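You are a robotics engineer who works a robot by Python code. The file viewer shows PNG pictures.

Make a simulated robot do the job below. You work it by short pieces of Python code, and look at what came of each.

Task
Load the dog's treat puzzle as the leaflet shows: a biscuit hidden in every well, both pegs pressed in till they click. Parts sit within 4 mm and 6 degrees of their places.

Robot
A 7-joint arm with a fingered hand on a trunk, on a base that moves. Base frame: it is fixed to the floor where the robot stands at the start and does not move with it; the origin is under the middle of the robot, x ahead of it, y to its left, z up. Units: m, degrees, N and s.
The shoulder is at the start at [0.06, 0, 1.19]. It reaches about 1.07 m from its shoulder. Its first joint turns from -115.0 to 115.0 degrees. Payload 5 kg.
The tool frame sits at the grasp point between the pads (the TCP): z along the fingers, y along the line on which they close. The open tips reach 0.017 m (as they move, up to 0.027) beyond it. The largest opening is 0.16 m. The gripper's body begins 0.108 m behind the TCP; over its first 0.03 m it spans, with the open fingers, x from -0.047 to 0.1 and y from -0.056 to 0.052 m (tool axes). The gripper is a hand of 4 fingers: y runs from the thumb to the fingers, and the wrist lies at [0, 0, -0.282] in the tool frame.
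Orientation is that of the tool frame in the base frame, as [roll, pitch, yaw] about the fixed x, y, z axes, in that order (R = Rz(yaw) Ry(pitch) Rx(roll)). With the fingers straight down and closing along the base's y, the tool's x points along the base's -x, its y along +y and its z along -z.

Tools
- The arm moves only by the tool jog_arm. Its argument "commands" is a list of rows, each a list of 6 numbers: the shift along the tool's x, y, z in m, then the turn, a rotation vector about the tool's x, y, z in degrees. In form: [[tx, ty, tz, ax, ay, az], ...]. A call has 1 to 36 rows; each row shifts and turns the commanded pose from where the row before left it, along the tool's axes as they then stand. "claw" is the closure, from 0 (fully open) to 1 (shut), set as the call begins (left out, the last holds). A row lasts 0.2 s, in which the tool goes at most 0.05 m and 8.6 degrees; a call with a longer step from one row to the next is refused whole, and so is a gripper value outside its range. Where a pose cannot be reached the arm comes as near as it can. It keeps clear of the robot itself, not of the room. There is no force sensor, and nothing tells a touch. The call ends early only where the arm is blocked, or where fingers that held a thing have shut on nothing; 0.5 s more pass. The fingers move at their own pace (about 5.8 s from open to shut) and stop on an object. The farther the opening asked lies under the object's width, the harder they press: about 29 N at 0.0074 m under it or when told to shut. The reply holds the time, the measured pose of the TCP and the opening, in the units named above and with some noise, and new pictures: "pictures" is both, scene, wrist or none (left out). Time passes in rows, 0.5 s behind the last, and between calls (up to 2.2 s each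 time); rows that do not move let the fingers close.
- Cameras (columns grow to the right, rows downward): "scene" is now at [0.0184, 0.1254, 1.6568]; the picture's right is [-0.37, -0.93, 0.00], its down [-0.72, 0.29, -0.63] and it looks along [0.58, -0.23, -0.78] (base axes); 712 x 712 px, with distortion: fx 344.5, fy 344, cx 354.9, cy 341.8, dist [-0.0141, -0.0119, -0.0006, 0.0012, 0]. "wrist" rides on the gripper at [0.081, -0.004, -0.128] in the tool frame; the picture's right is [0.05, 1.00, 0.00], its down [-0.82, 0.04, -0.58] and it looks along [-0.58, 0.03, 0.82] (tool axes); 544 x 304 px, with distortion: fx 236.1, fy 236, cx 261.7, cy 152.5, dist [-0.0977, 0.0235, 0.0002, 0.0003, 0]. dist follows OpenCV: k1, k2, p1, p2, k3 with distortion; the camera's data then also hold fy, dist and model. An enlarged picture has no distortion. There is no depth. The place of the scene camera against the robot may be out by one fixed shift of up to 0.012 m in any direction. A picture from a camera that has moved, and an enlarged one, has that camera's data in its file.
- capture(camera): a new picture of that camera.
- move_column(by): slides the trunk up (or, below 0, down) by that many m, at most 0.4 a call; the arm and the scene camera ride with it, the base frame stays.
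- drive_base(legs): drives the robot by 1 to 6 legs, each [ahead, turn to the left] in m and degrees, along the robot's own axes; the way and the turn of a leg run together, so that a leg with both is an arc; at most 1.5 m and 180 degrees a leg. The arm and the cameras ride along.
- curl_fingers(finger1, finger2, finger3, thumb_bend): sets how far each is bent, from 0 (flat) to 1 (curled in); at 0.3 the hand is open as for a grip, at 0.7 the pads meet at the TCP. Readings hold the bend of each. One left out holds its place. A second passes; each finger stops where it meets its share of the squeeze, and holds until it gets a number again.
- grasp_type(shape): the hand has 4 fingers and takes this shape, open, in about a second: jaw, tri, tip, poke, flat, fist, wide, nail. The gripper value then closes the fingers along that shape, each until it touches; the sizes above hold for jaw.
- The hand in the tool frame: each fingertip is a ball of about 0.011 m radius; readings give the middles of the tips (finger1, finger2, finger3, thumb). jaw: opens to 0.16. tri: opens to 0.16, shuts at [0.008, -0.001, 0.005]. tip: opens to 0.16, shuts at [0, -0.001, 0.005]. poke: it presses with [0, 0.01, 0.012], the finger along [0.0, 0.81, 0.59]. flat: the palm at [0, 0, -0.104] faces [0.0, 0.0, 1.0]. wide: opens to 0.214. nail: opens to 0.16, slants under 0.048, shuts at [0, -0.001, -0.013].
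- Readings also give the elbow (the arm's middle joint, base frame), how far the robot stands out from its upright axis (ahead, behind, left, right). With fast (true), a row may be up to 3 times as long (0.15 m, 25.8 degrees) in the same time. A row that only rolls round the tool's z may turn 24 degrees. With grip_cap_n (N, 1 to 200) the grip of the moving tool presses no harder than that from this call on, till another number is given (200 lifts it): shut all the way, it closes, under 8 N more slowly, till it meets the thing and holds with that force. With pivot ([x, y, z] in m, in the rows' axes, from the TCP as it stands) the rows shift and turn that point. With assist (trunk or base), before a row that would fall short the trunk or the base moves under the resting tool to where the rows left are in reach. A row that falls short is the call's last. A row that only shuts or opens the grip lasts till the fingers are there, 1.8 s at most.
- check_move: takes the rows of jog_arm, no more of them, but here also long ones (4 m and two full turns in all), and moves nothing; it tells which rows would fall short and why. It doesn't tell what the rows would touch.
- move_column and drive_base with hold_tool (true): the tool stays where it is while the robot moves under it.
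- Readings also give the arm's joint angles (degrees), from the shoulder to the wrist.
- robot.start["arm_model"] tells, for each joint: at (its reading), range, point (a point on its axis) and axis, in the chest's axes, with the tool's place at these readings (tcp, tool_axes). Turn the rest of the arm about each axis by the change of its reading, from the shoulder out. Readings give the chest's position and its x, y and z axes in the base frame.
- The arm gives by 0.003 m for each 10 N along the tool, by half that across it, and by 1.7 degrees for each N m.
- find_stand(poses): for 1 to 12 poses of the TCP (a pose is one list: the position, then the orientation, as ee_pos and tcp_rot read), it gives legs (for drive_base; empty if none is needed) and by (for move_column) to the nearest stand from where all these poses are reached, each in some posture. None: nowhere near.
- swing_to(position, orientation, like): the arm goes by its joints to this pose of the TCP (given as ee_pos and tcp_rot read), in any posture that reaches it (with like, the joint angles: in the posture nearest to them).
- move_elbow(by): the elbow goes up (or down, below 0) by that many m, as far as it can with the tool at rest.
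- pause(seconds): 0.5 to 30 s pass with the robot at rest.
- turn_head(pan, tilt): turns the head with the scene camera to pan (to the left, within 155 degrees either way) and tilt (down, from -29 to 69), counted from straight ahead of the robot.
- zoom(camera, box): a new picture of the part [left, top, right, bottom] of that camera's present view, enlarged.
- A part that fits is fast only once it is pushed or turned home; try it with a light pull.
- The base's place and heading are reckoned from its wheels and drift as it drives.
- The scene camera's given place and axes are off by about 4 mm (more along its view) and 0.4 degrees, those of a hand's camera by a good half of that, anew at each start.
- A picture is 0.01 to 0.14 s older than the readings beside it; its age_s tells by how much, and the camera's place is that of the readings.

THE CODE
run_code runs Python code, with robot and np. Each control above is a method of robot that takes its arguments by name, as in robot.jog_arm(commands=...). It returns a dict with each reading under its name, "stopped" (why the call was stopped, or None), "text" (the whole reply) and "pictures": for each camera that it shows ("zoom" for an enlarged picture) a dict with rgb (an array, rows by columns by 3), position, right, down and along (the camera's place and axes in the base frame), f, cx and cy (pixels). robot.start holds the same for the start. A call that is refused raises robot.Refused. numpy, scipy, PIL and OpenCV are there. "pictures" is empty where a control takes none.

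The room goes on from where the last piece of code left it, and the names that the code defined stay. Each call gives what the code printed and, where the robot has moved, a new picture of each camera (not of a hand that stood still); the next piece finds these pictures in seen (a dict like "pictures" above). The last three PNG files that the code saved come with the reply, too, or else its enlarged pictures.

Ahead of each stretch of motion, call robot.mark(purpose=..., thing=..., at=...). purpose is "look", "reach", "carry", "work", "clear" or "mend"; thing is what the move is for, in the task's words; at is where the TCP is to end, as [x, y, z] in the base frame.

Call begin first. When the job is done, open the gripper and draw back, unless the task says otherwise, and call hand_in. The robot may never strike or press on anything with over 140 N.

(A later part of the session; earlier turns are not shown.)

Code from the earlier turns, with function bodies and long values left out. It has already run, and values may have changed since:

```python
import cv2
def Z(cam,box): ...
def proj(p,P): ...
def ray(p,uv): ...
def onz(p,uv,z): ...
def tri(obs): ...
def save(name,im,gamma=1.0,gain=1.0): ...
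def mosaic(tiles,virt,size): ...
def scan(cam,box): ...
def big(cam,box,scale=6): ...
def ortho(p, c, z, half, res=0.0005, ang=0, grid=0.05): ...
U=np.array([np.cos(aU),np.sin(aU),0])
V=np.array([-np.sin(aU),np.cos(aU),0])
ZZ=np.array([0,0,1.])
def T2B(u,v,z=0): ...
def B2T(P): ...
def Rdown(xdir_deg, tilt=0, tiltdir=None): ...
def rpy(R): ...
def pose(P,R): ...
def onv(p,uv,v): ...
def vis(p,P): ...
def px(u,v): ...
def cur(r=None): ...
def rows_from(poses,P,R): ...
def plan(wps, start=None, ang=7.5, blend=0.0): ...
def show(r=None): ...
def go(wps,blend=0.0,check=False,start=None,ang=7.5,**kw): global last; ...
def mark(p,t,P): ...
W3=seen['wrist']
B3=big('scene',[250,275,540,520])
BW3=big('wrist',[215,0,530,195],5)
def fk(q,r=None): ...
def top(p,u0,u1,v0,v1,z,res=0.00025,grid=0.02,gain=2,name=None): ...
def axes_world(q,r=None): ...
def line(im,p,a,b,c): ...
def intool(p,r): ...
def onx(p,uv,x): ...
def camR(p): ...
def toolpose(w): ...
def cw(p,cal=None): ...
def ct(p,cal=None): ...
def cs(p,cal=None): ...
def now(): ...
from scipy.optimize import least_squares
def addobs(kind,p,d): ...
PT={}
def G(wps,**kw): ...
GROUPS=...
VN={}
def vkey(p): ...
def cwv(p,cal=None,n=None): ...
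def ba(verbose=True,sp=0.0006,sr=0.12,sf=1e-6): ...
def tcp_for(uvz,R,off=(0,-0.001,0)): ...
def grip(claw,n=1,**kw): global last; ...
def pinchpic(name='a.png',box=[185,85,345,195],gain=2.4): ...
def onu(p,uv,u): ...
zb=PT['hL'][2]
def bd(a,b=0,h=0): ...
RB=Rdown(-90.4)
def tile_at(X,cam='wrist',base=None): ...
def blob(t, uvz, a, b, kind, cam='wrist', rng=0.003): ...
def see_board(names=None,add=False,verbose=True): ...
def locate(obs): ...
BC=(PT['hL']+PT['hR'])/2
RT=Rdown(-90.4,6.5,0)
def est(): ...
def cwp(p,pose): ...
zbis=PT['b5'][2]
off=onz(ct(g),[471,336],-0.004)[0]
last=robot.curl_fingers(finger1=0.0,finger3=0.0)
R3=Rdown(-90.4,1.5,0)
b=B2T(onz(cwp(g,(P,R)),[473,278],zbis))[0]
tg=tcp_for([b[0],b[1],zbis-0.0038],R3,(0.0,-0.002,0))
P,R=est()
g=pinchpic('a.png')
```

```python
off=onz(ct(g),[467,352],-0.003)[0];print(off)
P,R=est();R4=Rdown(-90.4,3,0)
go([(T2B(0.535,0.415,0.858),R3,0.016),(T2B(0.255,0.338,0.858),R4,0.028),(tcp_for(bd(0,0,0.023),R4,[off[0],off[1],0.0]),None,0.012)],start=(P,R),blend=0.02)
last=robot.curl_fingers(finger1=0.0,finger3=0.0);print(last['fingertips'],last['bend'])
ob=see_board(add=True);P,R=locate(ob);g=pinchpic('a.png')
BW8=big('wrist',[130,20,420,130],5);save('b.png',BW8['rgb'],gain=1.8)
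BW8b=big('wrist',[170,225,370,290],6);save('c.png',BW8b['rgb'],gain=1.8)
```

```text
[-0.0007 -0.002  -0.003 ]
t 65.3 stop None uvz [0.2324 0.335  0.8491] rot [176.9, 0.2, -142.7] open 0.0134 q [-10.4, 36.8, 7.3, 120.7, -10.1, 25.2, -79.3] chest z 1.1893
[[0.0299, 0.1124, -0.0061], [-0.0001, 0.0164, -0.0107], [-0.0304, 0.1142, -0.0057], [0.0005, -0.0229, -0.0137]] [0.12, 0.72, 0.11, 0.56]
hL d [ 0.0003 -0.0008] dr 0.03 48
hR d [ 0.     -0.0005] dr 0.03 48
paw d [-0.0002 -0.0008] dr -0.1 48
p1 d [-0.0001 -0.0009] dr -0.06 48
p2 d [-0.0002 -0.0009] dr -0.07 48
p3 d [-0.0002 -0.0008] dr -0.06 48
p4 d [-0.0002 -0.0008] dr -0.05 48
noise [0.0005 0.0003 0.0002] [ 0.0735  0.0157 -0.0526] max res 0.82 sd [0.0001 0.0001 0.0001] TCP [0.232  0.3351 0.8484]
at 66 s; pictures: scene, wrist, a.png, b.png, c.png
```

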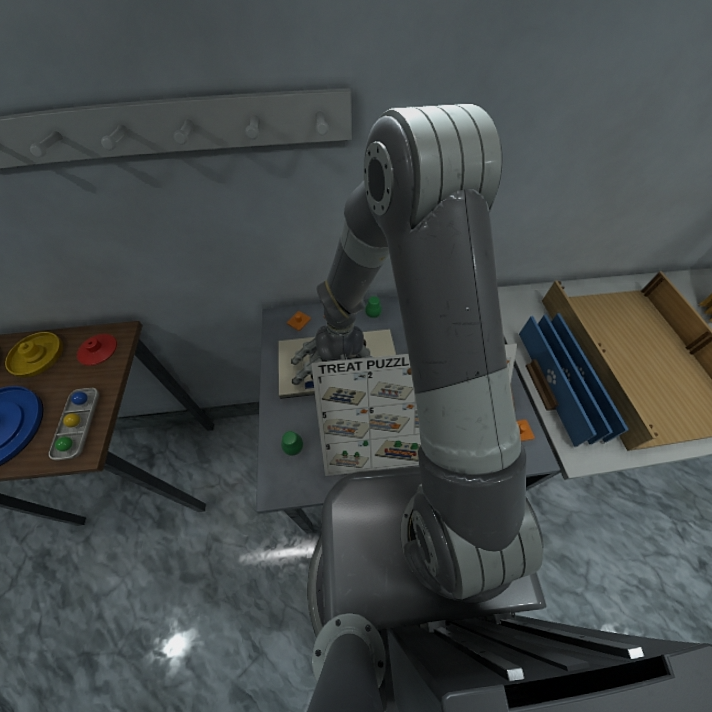

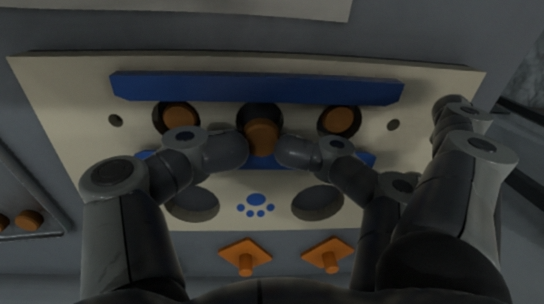

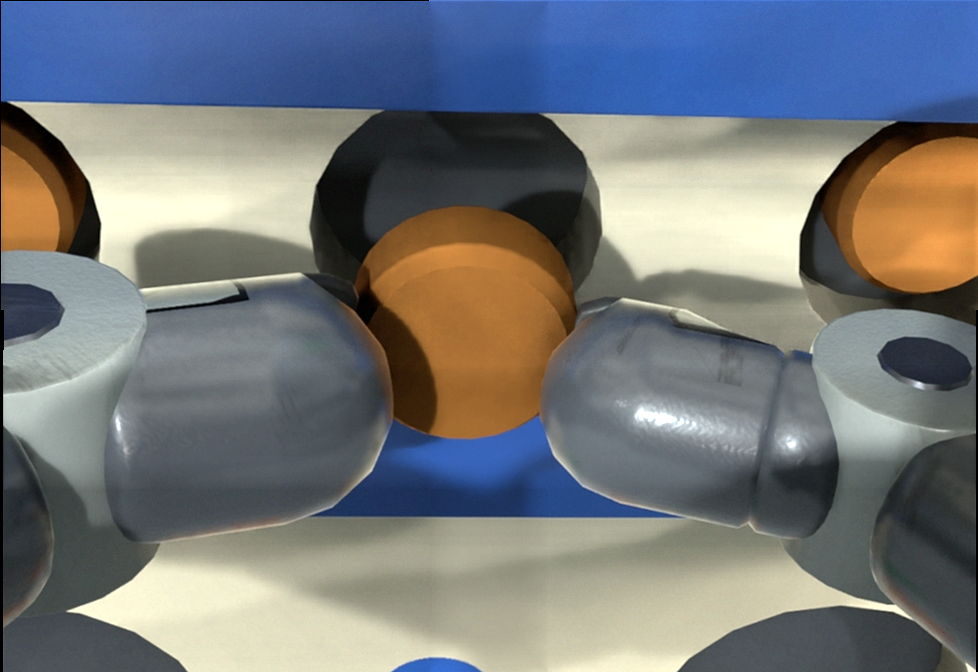

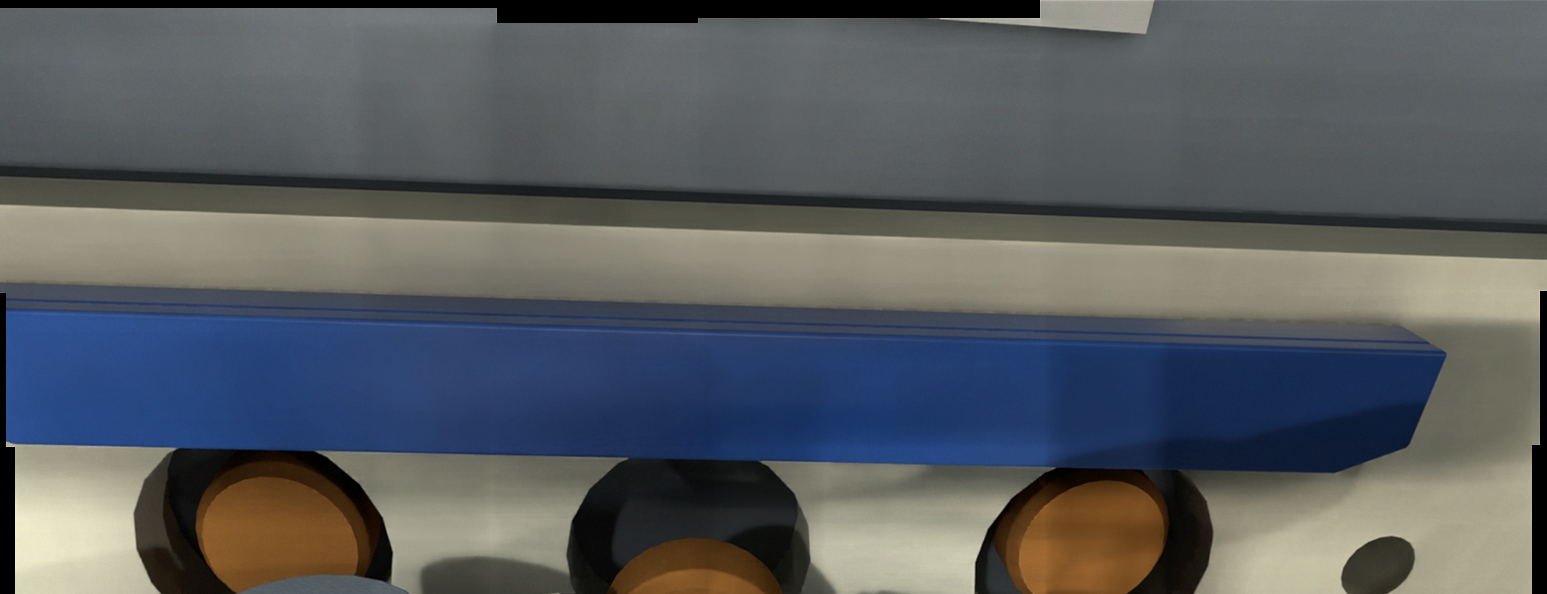

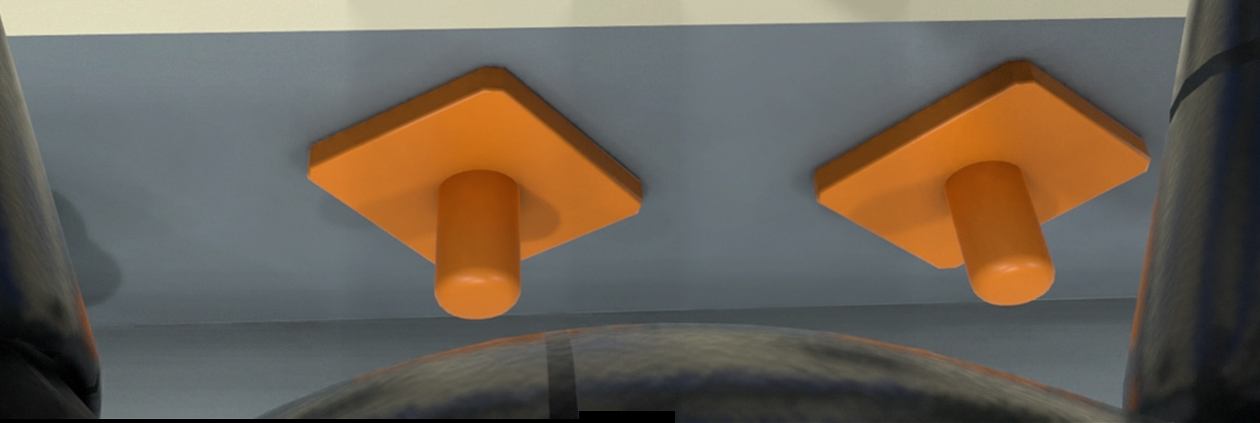

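```python
tg=tcp_for(bd(0,0,0),R4,[off[0],off[1]+0.0008,-0.003]);tg[2]=BC[2]+0.0025;print(B2T(tg))
go([(tg,R4,0.005)],start=(P,R))
mark('clear','third biscuit',T2B(0.24,0.34,0.88))
grip(0.83);print(last['fingertips'])
P,R=locate(see_board(verbose=False,add=True));g=pinchpic('b.png',[150,85,380,195],gain=1.8)
```

```text
[0.2326 0.3351 0.8259]
t 67.7 stop None uvz [0.2325 0.335  0.8255] rot [177.3, -0.3, -142.6] open 0.1248 q [-11.1, 40.2, 6.6, 119.5, -10.3, 23.5, -78.3] chest z 1.1893
t 69.0 stop None uvz [0.2311 0.3345 0.8249] rot [177.3, -0.3, -142.6] open 0.026 q [-11.1, 40.2, 6.6, 119.5, -10.3, 23.5, -78.3] chest z 1.1893
[-0.0005, 0.0243, -0.0111] [0.0002, -0.0256, -0.0139] [0.03, 0.69, 0.01, 0.53]
[[0.0298, 0.121, -0.0113], [-0.0005, 0.0243, -0.0111], [-0.0307, 0.1248, -0.0157], [0.0002, -0.0256, -0.0139]]
noise [ 0.0004 -0.0006  0.0006] [ 0.0286  0.1017 -0.0341] max res 1.19 sd [0.0001 0.0001 0.0001] TCP [0.2323 0.3353 0.8248]
at 69 s; pictures: scene, wrist, b.png
```

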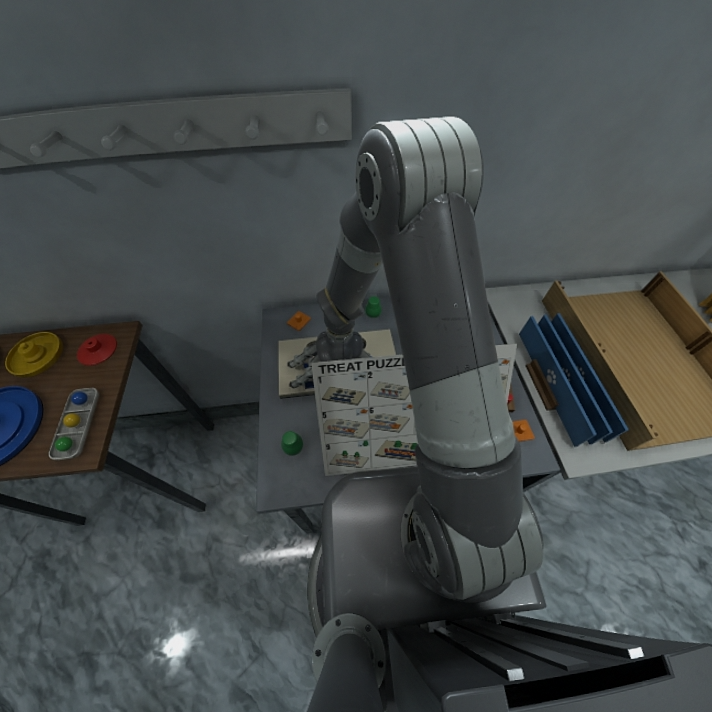

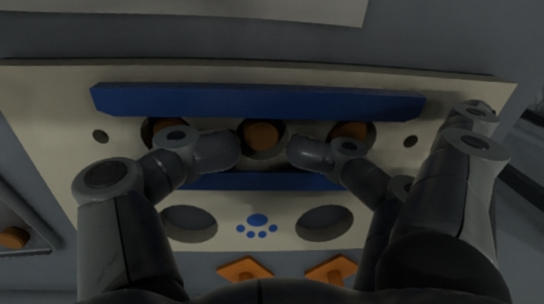

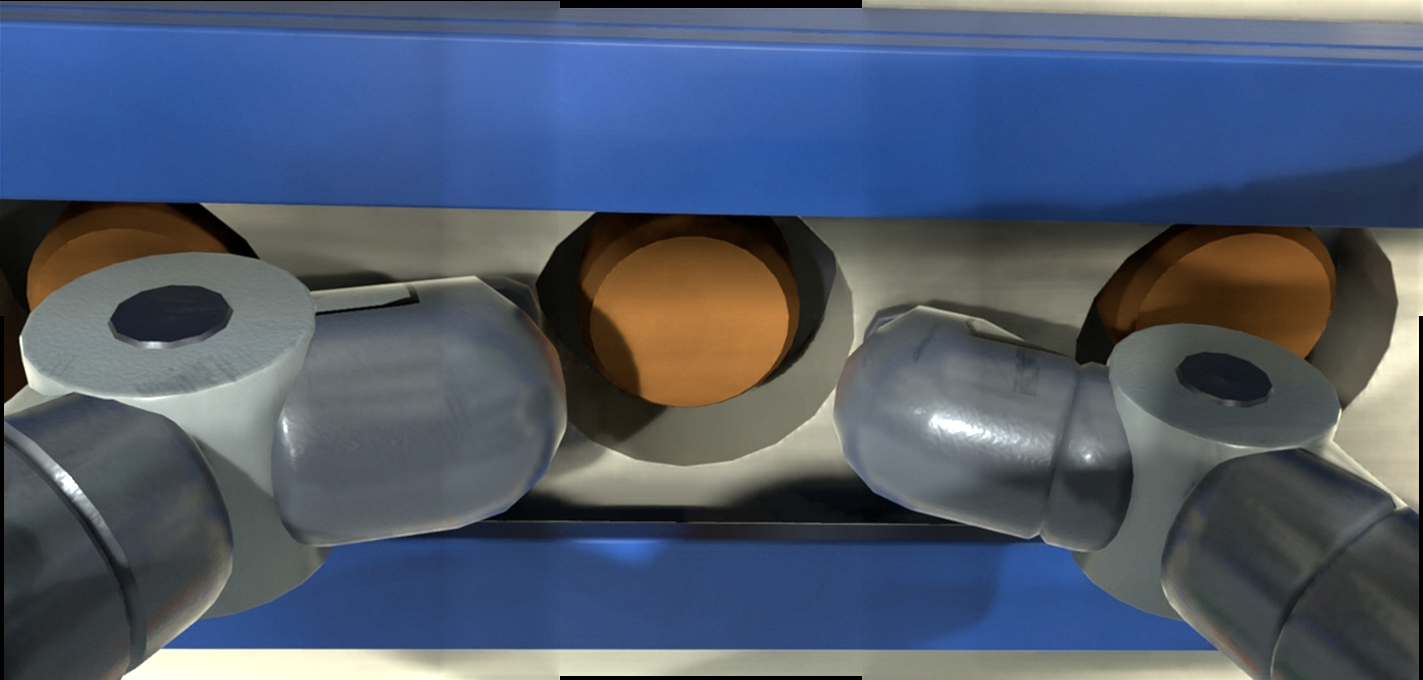

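```python
print('biscuit3',B2T(onz(cwv(g),[690,321.5],zb-0.003))[0]-bd(0))
ba(False);BC=(PT['hL']+PT['hR'])/2;zb=BC[2];print(PT['hL'],PT['hR'],PT['b1'],PT['b2'],PT['leafTR'])
P,R=locate(see_board(verbose=False))
print('holder corner',B2T(tri([(cs(B3),[1599,816]),(cwv(BW3),[171,113])])[0]))
print('blue foot',B2T(onz(cwv(W3),[[204,126],[185,0],[207,82]],0.802)),'top',B2T(onu(cwv(W3),[[193,144]],0.778)))
B9=big('scene',[490,310,610,460]);save('a.png',B9['rgb'],gain=1.8)
save('b.png',cv2.resize(BW3['rgb'][90:450,90:330],None,fx=3,fy=3,interpolation=cv2.INTER_CUBIC),gain=1.8)
```

```text
biscuit3 [ 0.      0.0003 -0.0033]
cal {'w': array([-0.0003, -0.001 , -0.0023,  0.0022,  0.0028,  0.0044]), 's': array([ 0.0052,  0.0007, -0.0052, -0.0066, -0.0011,  0.0022])} sd [0.0007 0.0004 0.0009 0.0015 0.0019 0.0016] f 2.488203208147488e-10 9.999999815569877e-07 rms 0.4216426380216767 max 1.6253230564983596
[0.1278 0.3363 0.8233] [0.3399 0.3348 0.8232] [0.4901 0.4677 0.8144] [0.5344 0.4726 0.8144] [0.5942 0.2169 1.0653]
noise [ 0.0001 -0.0005  0.0005] [-0.0211  0.0554 -0.0105] max res 0.38 sd [0.0001 0.0001 0.0001] TCP [0.232  0.3351 0.8246]
holder corner [0.6709 0.1682 0.8173]
blue foot [[0.7835 0.4113 0.802 ]
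 [0.7844 0.15   0.802 ]
 [0.7624 0.3046 0.802 ]] top [[0.778  0.3876 0.9165]]
at 69 s; pictures: a.png, b.png
```

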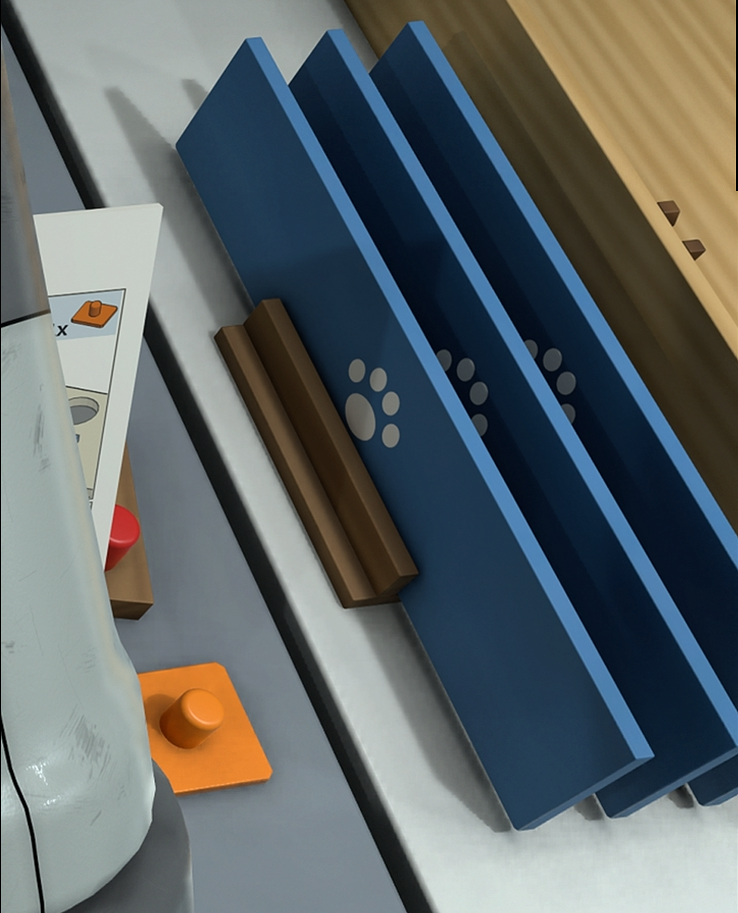

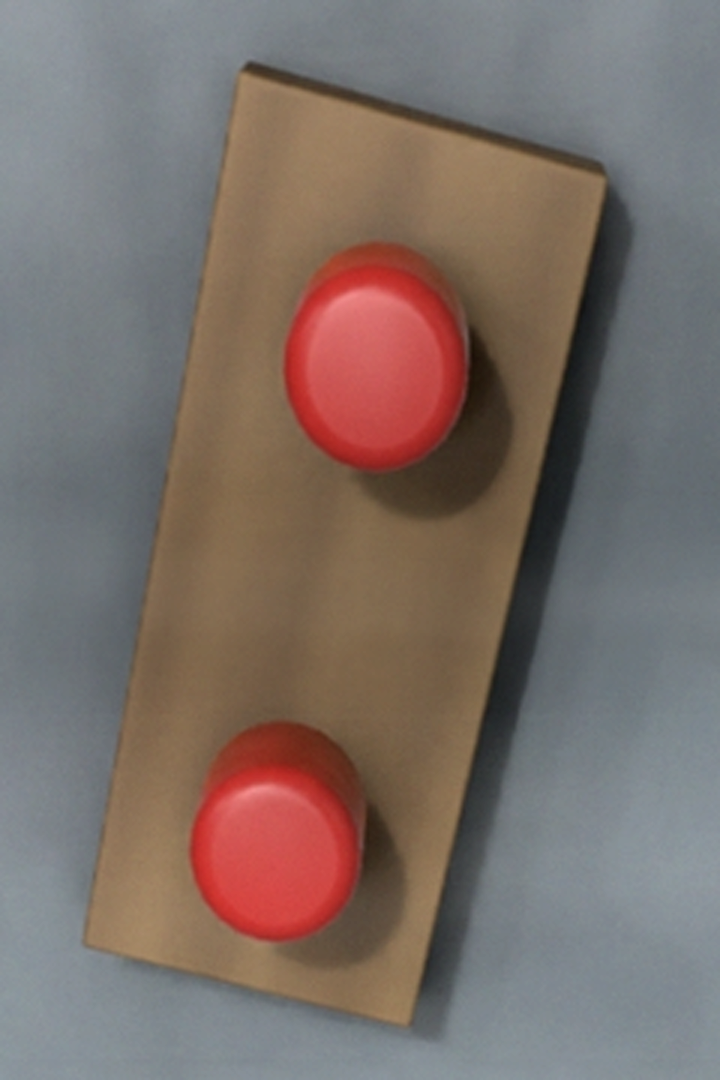

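```python
pA=B2T(onz(cwv(BW3),[90+275/3,90+857/3],0.845))[0];print(pA)
go([(T2B(0.234,0.338,0.85),None,0.014),(T2B(0.27,0.348,0.882),RB,0.022)],start=(P,R),blend=0.015)
RA=Rdown(-90,4,90)
mark('reach','first peg',T2B(pA[0],pA[1],0.843))
last=robot.grasp_type(shape='tip');print(last['fingertips'])
go([(T2B(0.66,0.345,0.888),RA,0.022),(T2B(pA[0],pA[1]+0.002,0.878),None,0.016)],start=est(),blend=0.035,claw=0.775,grip_cap_n=25)
P,R=est();print(B2T(P),last['fingertips']);gA=pinchpic('a.png',[170,10,370,180],gain=2)
```

```text
[0.6683 0.2483 0.845 ]
t 70.5 stop None uvz [0.2697 0.3473 0.8821] rot [179.8, -0.1, -142.5] open 0.0263 q [-8.6, 32.8, 5.5, 119.8, -14.2, 32.0, -82.2] chest z 1.1893
[[0.0304, 0.1185, -0.01], [-0.0004, 0.0905, 0.0074], [-0.0307, 0.1248, -0.0157], [0.0007, -0.0879, 0.0057]]
t 76.6 stop None uvz [0.6687 0.2507 0.8781] rot [179.8, -3.6, -142.1] open 0.0349 q [41.1, 35.8, 4.6, 114.4, -18.9, 38.4, -132.6] chest z 1.1895
[0.6688 0.2508 0.8782] [[0.03, 0.1248, -0.0156], [-0.0003, 0.0282, 0.0061], [-0.0307, 0.1248, -0.0157], [-0.0001, -0.03, 0.0037]]
at 77 s; pictures: scene, wrist, a.png
```

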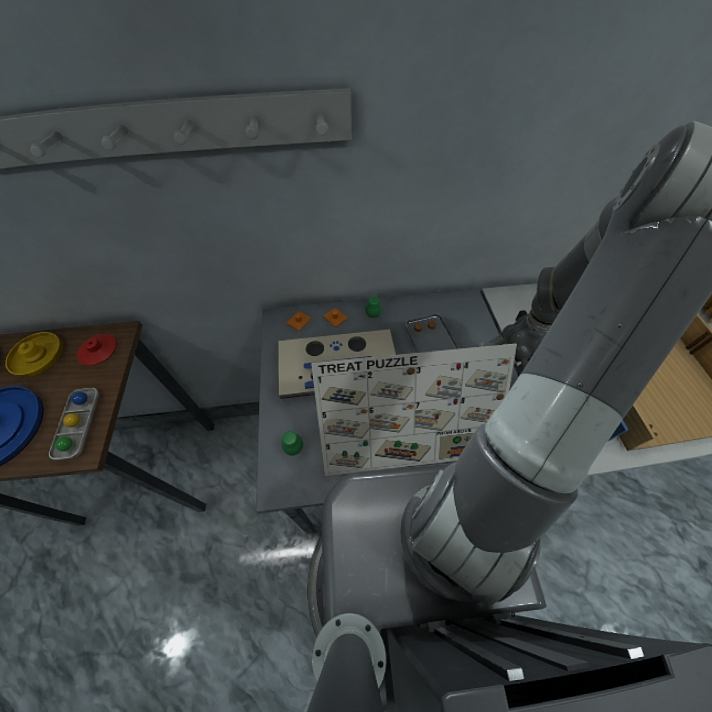

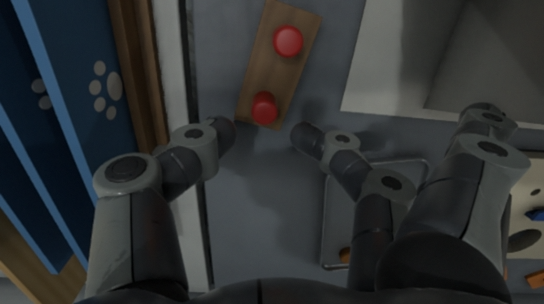

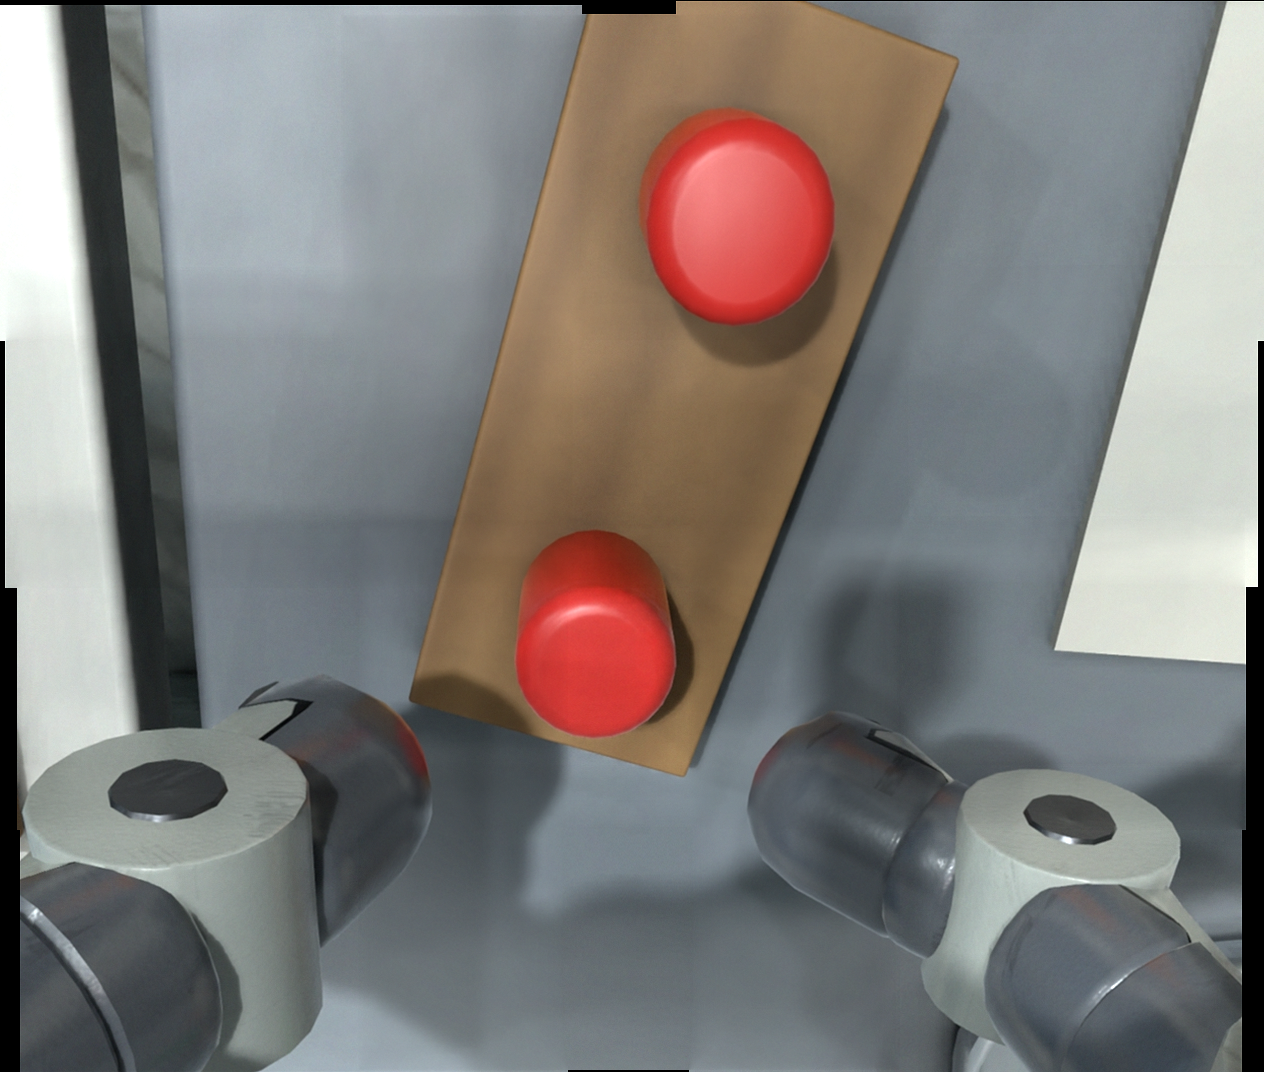

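```python
def contour(p,seed,kind='red',n=120,good=None):
    im=cv2.GaussianBlur(p['rgb'].astype(np.float32),(0,0),0.8)+1
    if kind=='red': m=(im[...,0]/im[...,1]>2.0)&(im[...,0]>25)
    elif kind=='orange': m=(im[...,0]/im[...,2]>2.0)&(im[...,0]>20)
    elif kind=='green': m=(im[...,1]/im[...,0]>1.6)&(im[...,1]/im[...,2]>1.3)
    nl,lab=cv2.connectedComponents(cv2.morphologyEx(m.astype(np.uint8),cv2.MORPH_OPEN,np.ones((3,3))))
    cn,_=cv2.findContours((lab>0).astype(np.uint8),cv2.RETR_EXTERNAL,cv2.CHAIN_APPROX_NONE)
    c=max(cn,key=lambda c:cv2.pointPolygonTest(c,(float(seed[0]),float(seed[1])),True))[:,0].astype(float)
    from scipy.ndimage import gaussian_filter1d as gf
    c=gf(c,2,axis=0,mode='wrap');t=np.roll(c,-2,0)-np.roll(c,2,0);nr=np.c_[-t[:,1],t[:,0]];nr/=np.linalg.norm(nr,axis=1,keepdims=True)
    if np.sum(nr*(c-c.mean(0)))<0:nr=-nr
    idx=np.linspace(0,len(c)-1,n).astype(int);c=c[idx];nr=nr[idx]
    s=np.arange(-4,4.01,0.25);X=(c[:,None]+s[None,:,None]*nr[:,None]).astype(np.float32)
    pr=cv2.remap(im,X[...,0],X[...,1],cv2.INTER_LINEAR);d=pr[:,-1]-pr[:,0]
    a=np.clip(np.einsum('nsk,nk->ns',pr-pr[:,:1],d)/np.maximum((d*d).sum(1),1)[:,None],0,1)
    c=c+nr*(4-8*a.mean(1))[:,None]
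    return c if good is None else c[[good(*q) for q in c]]
def cyl_res(cam,pts,topc,ax,r,h,ft,fb=0.0005):
    D=ray(cam,pts);o=cam['position']-topc;t0=-(D@(o+ax*h/2))
    lo=t0-0.03;hi=t0+0.03
    def sdf(t):
        X=o+t[:,None]*D;z=X@ax;rho=np.sqrt(np.maximum((X*X).sum(1)-z*z,0))
        f=np.where(z>-h/2,ft,fb);a=rho-r+f;b=np.abs(z+h/2)-h/2+f
        return np.hypot(np.maximum(a,0),np.maximum(b,0))+np.minimum(np.maximum(a,b),0)-f
    for _ in range(32):
        m1=lo+(hi-lo)*0.382;m2=lo+(hi-lo)*0.618;k=sdf(m1)<sdf(m2);hi=np.where(k,m2,hi);lo=np.where(k,lo,m1)
    return sdf((lo+hi)/2)
addobs('w',BW3,{'k1':[90+606/3,90+177/3],'k2':[90+411/3,90+1026/3],'k3':[90+84/3,90+945/3],'k4':[373,374]})
addobs('w',gA,{'k1':[958,62],'k2':[686,776],'k3':[409,699],'k4':[1056,650]});GROUPS['holder']=['k1','k2','k3']
ba(False);print([PT[k] for k in('k1','k2','k3','k4')],VN[vkey(gA)])
cams=[cwv(BW3),cwv(gA)];cA=[contour(BW3,[183,374]),contour(gA,[596,660])];cB=[contour(BW3,[216,213]),contour(gA,[735,220])]
def axv(a,b): v=ZZ+a*U+b*V;return v/np.linalg.norm(v)
def res(x):
    r=[x[5:9]/0.01*0.0001]
    for cam,a,b in zip(cams,cA,cB):
        w=1 if cam is cams[1] else 0.35
        r+=[w*cyl_res(cam,a,T2B(x[0],x[1],x[4]),axv(*x[5:7]),*x[9:12]),w*cyl_res(cam,b,T2B(x[2],x[3],x[4]),axv(*x[7:9]),*x[9:12])]
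    return np.concatenate(r)*1e4
s=least_squares(res,[0.668,0.248,0.655,0.196,0.845,0,0,0,0,0.011,0.028,0.002],x_scale=0.001,loss='soft_l1',diff_step=None);print(s.x,np.std(s.fun))
pegfit=s.x.copy()
```

```text
cal {'w': array([-0.0003, -0.001 , -0.0024,  0.0023,  0.0031,  0.0048]), 's': array([ 0.0053,  0.0008, -0.005 , -0.0065, -0.0008,  0.0017])} sd [0.0007 0.0004 0.0009 0.0015 0.0019 0.0015] f 7.797016753273412e-11 9.999999611191984e-07 rms 0.4190460541202431 max 1.54436843823384
[array([0.6285, 0.1793, 0.8161]), array([0.6525, 0.276 , 0.8161]), array([0.6953, 0.2653, 0.8161]), array([0.5948, 0.2576, 0.803 ])] [ 0.0004  0.0004  0.0001  0.0002 -0.0005  0.0011]
[ 0.6686  0.2478  0.6555  0.1958  0.8422 -0.0068 -0.013   0.0096  0.0026  0.0102  0.0256 -0.0012] 1.4829830613512192
at 77 s; pictures: none, as the robot has not moved
```

```python
im=cv2.resize(np.clip(gA['rgb'][80:780,480:880]*2.0,0,255).astype(np.uint8),None,fx=2,fy=2,interpolation=cv2.INTER_CUBIC)
for q in np.r_[cA[1],cB[1]]: cv2.circle(im,tuple(np.round((q-[480,80])*2+0.5).astype(int)),1,(0,255,255),-1)
save('a.png',im)
print(np.round(s.fun[4:].reshape(4,-1)[:,::6],1))
```

```text
[[-0.7 -0.8 -1.4 -1.8 -0.5  0.1  0.1  0.4  0.3  0.5  0.3  0.2  0.3 -0.1  0.1 -1.3 -6.8 -1.8 -0.2 -0.2]
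 [-0.9 -0.7 -1.3 -0.2 -0.  -0.1  0.   0.  -0.2 -0.1  0.   0.1  0.4  0.7  0.8 -0.1 -3.6 -6.  -4.7 -0.9]
 [ 0.6 -0.3 -0.5 -2.  -0.2 -0.2  0.8 -0.1 -0.4 -0.5 -0.4 -0.7  0.7  0.8  0.9 -0.6 -0.9 -3.3  1.8  1.7]
 [ 0.2  0.9  0.4  0.2 -1.  -2.4  1.1  0.9  0.6 -0.  -0.   0.3 -0.1  0.2  0.1  0.4  0.5  0.8  1.5 -0.1]]
at 77 s; pictures: a.png
```

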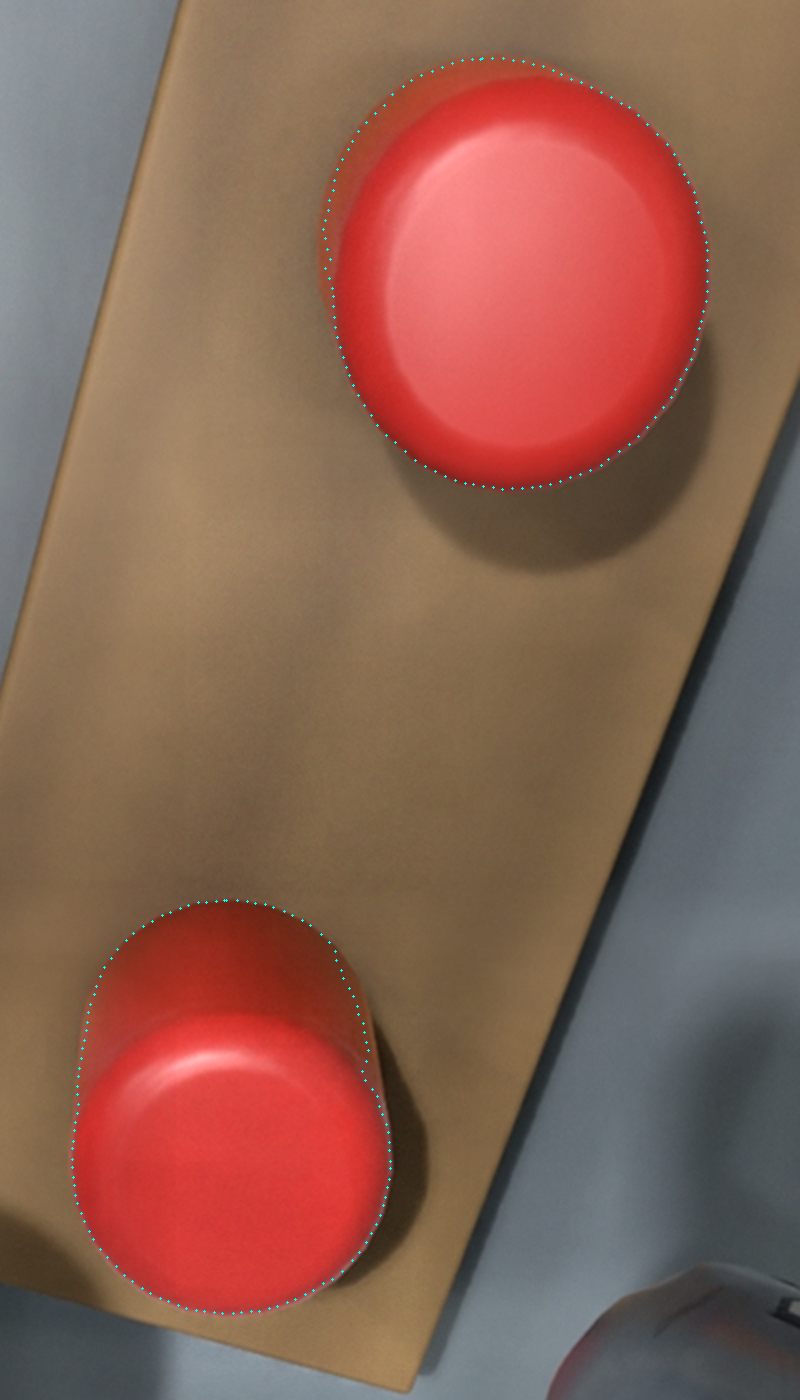

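```python
zh=PT['k1'][2]
s=least_squares(lambda x:res(np.r_[x[:10],x[4]-zh,0.0025]),pegfit[:10],x_scale=0.001,loss='cauchy');print(s.x,np.std(s.fun));pegfit=s.x.copy()
PR,PH=pegfit[9],pegfit[4]-zh
RP=Rdown(-90.4,2.7,0);PIN=np.array([0,-0.001,0.005])
tg=tcp_for([pegfit[0],pegfit[1],zh+0.020],RP,PIN);print(B2T(tg))
P=now()[0]+VN[vkey(gA)][:3]
go([(tg,RP,0.008)],start=(P,R));P,R=est();print(B2T(P))
g=pinchpic('a.png',gain=2)
def fit_held(g,seed,good,r=None,h=None,ft=0.0025,kind='red',ax0=None,sax=0.2,name='c.png'):
    r=r or PR;h=h or PH;c=contour(g,seed,kind,160,good);cam=ct(g);ax0=np.array([0,0,-1.]) if ax0 is None else ax0
    def ax(x): v=ax0+[x[3],x[4],0];return v/np.linalg.norm(v)
    x0=np.r_[onz(cam,seed,-0.002)[0],0,0]
    s=least_squares(lambda x:np.r_[cyl_res(cam,c,x[:3],ax(x),r,h,ft)*1e4,x[3:]/sax],x0,x_scale=0.001,loss='soft_l1')
    s=least_squares(lambda x:np.r_[cyl_res(cam,c,x[:3],ax(x),r,h,ft)*1e4,x[3:]/sax],s.x,x_scale=0.001,loss='cauchy')
    im=np.clip(g['rgb']*2.0,0,255).astype(np.uint8).copy()
    for q,e in zip(c,s.fun): cv2.circle(im,tuple(np.round(q).astype(int)),1,(0,255,255) if abs(e)<1.5 else (255,255,0),-1)
    if name: save(name,im)
    print('top in tool',s.x[:3],'axis',ax(s.x),'med res',np.median(np.abs(s.fun)).round(2),'sd',np.sqrt(np.diag(np.linalg.inv(s.jac.T@s.jac))))
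    return s.x[:3],ax(s.x)
tp,ax=fit_held(g,[478,350],None,ax0=R.T@ZZ);print(R.T@ZZ)
```

```text
[ 0.6686  0.2479  0.6555  0.1958  0.8436 -0.0003 -0.0181  0.012  -0.0002  0.0103] 1.657480953053456
[0.6678 0.2479 0.8411]
t 78.0 stop None uvz [0.6685 0.2494 0.8408] rot [177.4, -0.2, -142.6] open 0.0349 q [45.6, 40.0, 6.8, 115.0, -13.8, 31.5, -135.9] chest z 1.1891
[0.6684 0.2488 0.8412]
top in tool [ 0.0009 -0.0003 -0.0031] axis [ 0.0479  0.039  -0.9981] med res 0.64 sd [0.0002 0.     0.0003 0.0049 0.0022]
[ 0.0036  0.0457 -0.9989]
at 78 s; pictures: scene, wrist, a.png, c.png
```

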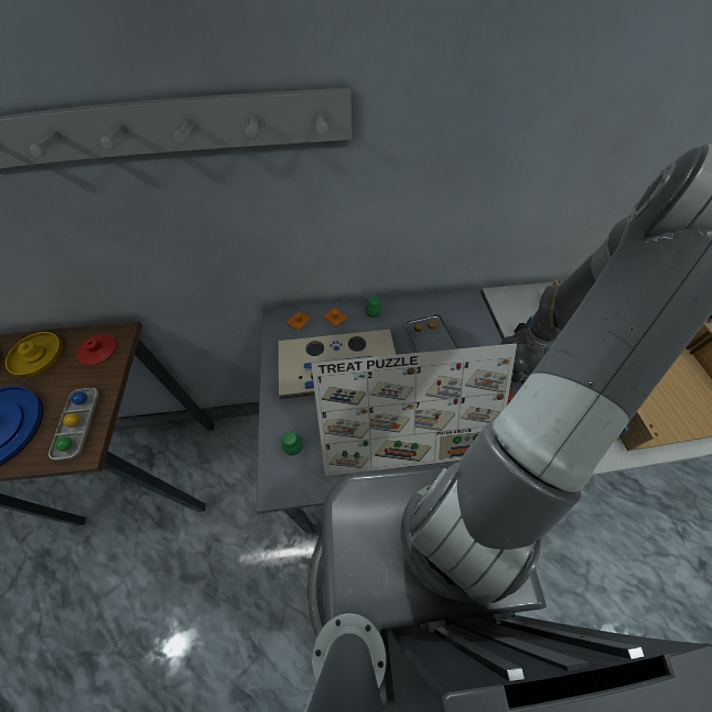

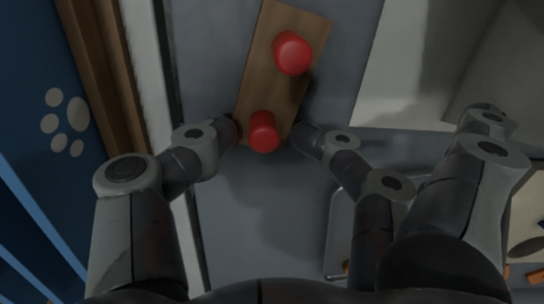

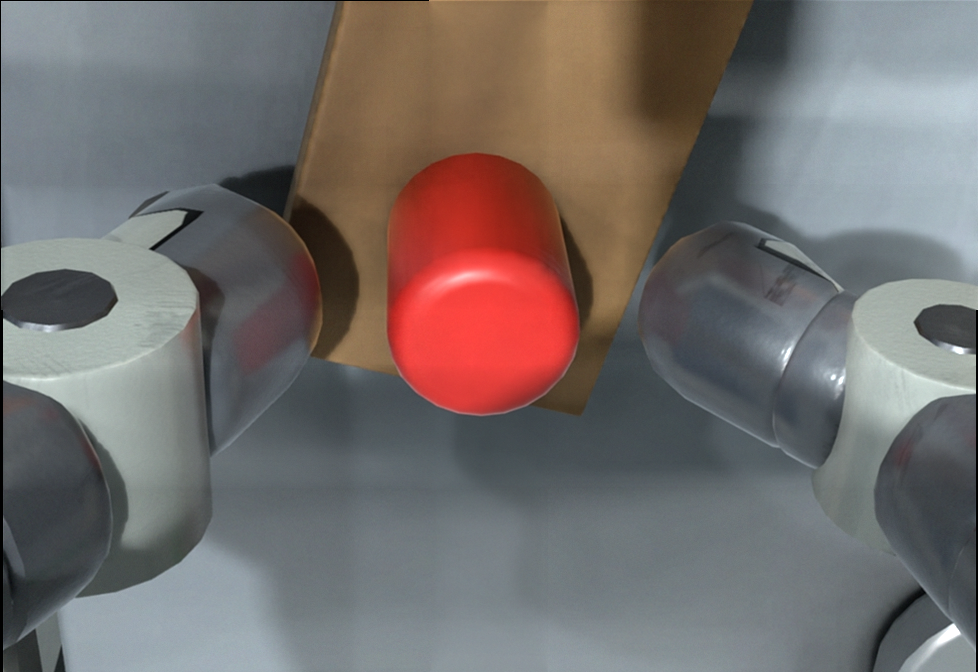

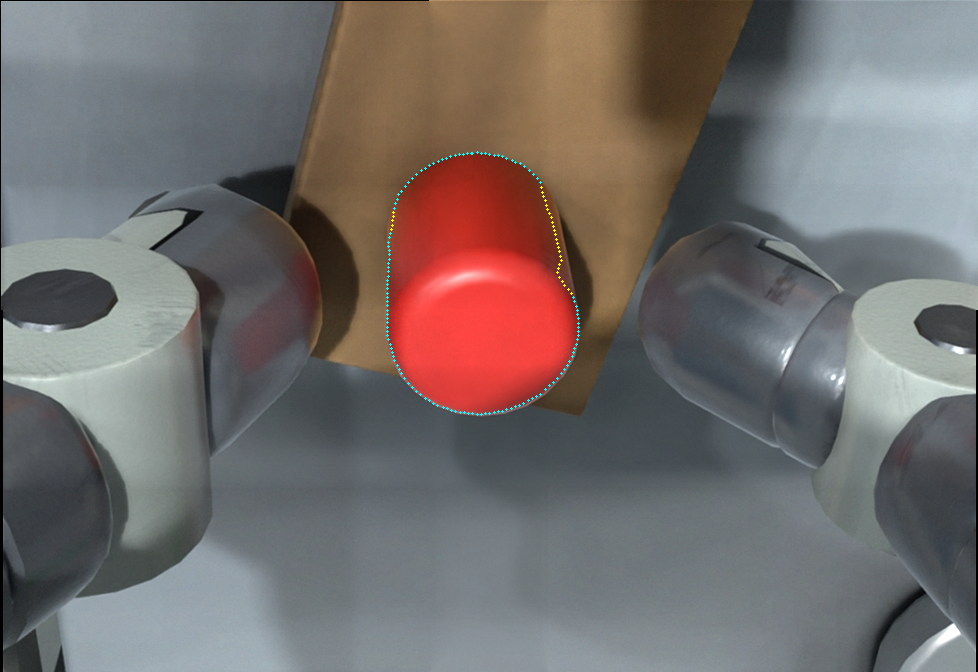

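```python
gA2=big('wrist',[215,10,345,170]);save('b.png',gA2['rgb'],gain=2)
cam3=cwp(gA2,(P,R));sA=proj(cam3,T2B(pegfit[0],pegfit[1],0.84))[0];sB=proj(cam3,T2B(pegfit[2],pegfit[3],0.84))[0]
cA3=contour(gA2,sA);cB3=contour(gA2,sB)
def res2(x):
    c3=dict(cam3);c3['position']=cam3['position']+x[9:12];r=[x[9:12]/0.0006*1e-4*3]
    for cam,a,b,w in zip(cams+[c3],cA+[cA3],cB+[cB3],(0.35,1,1)):
        r+=[w*cyl_res(cam,a,T2B(x[0],x[1],x[4]),ZZ,*x[5:9]),w*cyl_res(cam,b,T2B(x[2],x[3],x[4]),ZZ,*x[5:9])]
    return np.concatenate(r)*1e4
s=least_squares(res2,np.r_[pegfit[:5],0.0103,0.026,0.002,0.001,0,0,0],x_scale=0.001,loss='cauchy');print(s.x,np.median(np.abs(s.fun)))
s=least_squares(lambda x:res2(np.r_[x[:7],0.0025,0.0005,x[7:]]),np.r_[pegfit[:5],0.0103,0.026,0,0,0],x_scale=0.001,loss='cauchy');print(s.x,np.median(np.abs(s.fun)))
PR,PH=s.x[5:7];pegB=s.x[[2,3,4]]
tp0,ax0=fit_held(g,[478,350],None,ax0=R.T@ZZ,name=None)
Rg=R.copy()
grip(1.0,grip_cap_n=20);print(last['fingertips'])
g=pinchpic('a.png',gain=2);tp,ax=fit_held(g,[478,350],None,ax0=R.T@ZZ)
```

```text
[ 0.6686  0.248   0.6554  0.1958  0.8415  0.0102  0.0261 -0.0008  0.0023 -0.0005 -0.0003 -0.0006] 0.48004231686884014
[ 0.6686  0.248   0.6554  0.1959  0.8435  0.0103  0.0263 -0.0005 -0.0003 -0.0004] 0.5028603940906771
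top in tool [ 0.0008 -0.0003 -0.0032] axis [ 0.019   0.0404 -0.999 ] med res 0.59 sd [0.0002 0.     0.0003 0.0056 0.0023]
t 79.5 stop None uvz [0.6688 0.2494 0.8408] rot [177.4, -0.2, -142.6] open 0.0168 q [45.6, 40.0, 6.8, 115.1, -13.8, 31.4, -135.9] chest z 1.189
[0.0004, 0.018, 0.0055] [-0.0007, -0.0205, 0.0033] [0.11, 0.67, 0.12, 0.66]
[[0.03, 0.1138, -0.006], [0.0004, 0.018, 0.0055], [-0.03, 0.114, -0.0065], [-0.0007, -0.0205, 0.0033]]
top in tool [-0.0056  0.0001  0.003 ] axis [-0.134   0.0683 -0.9886] med res 0.91 sd [0.0004 0.     0.0005 0.0124 0.0033]
at 79 s; pictures: scene, wrist, b.png, a.png, c.png
```

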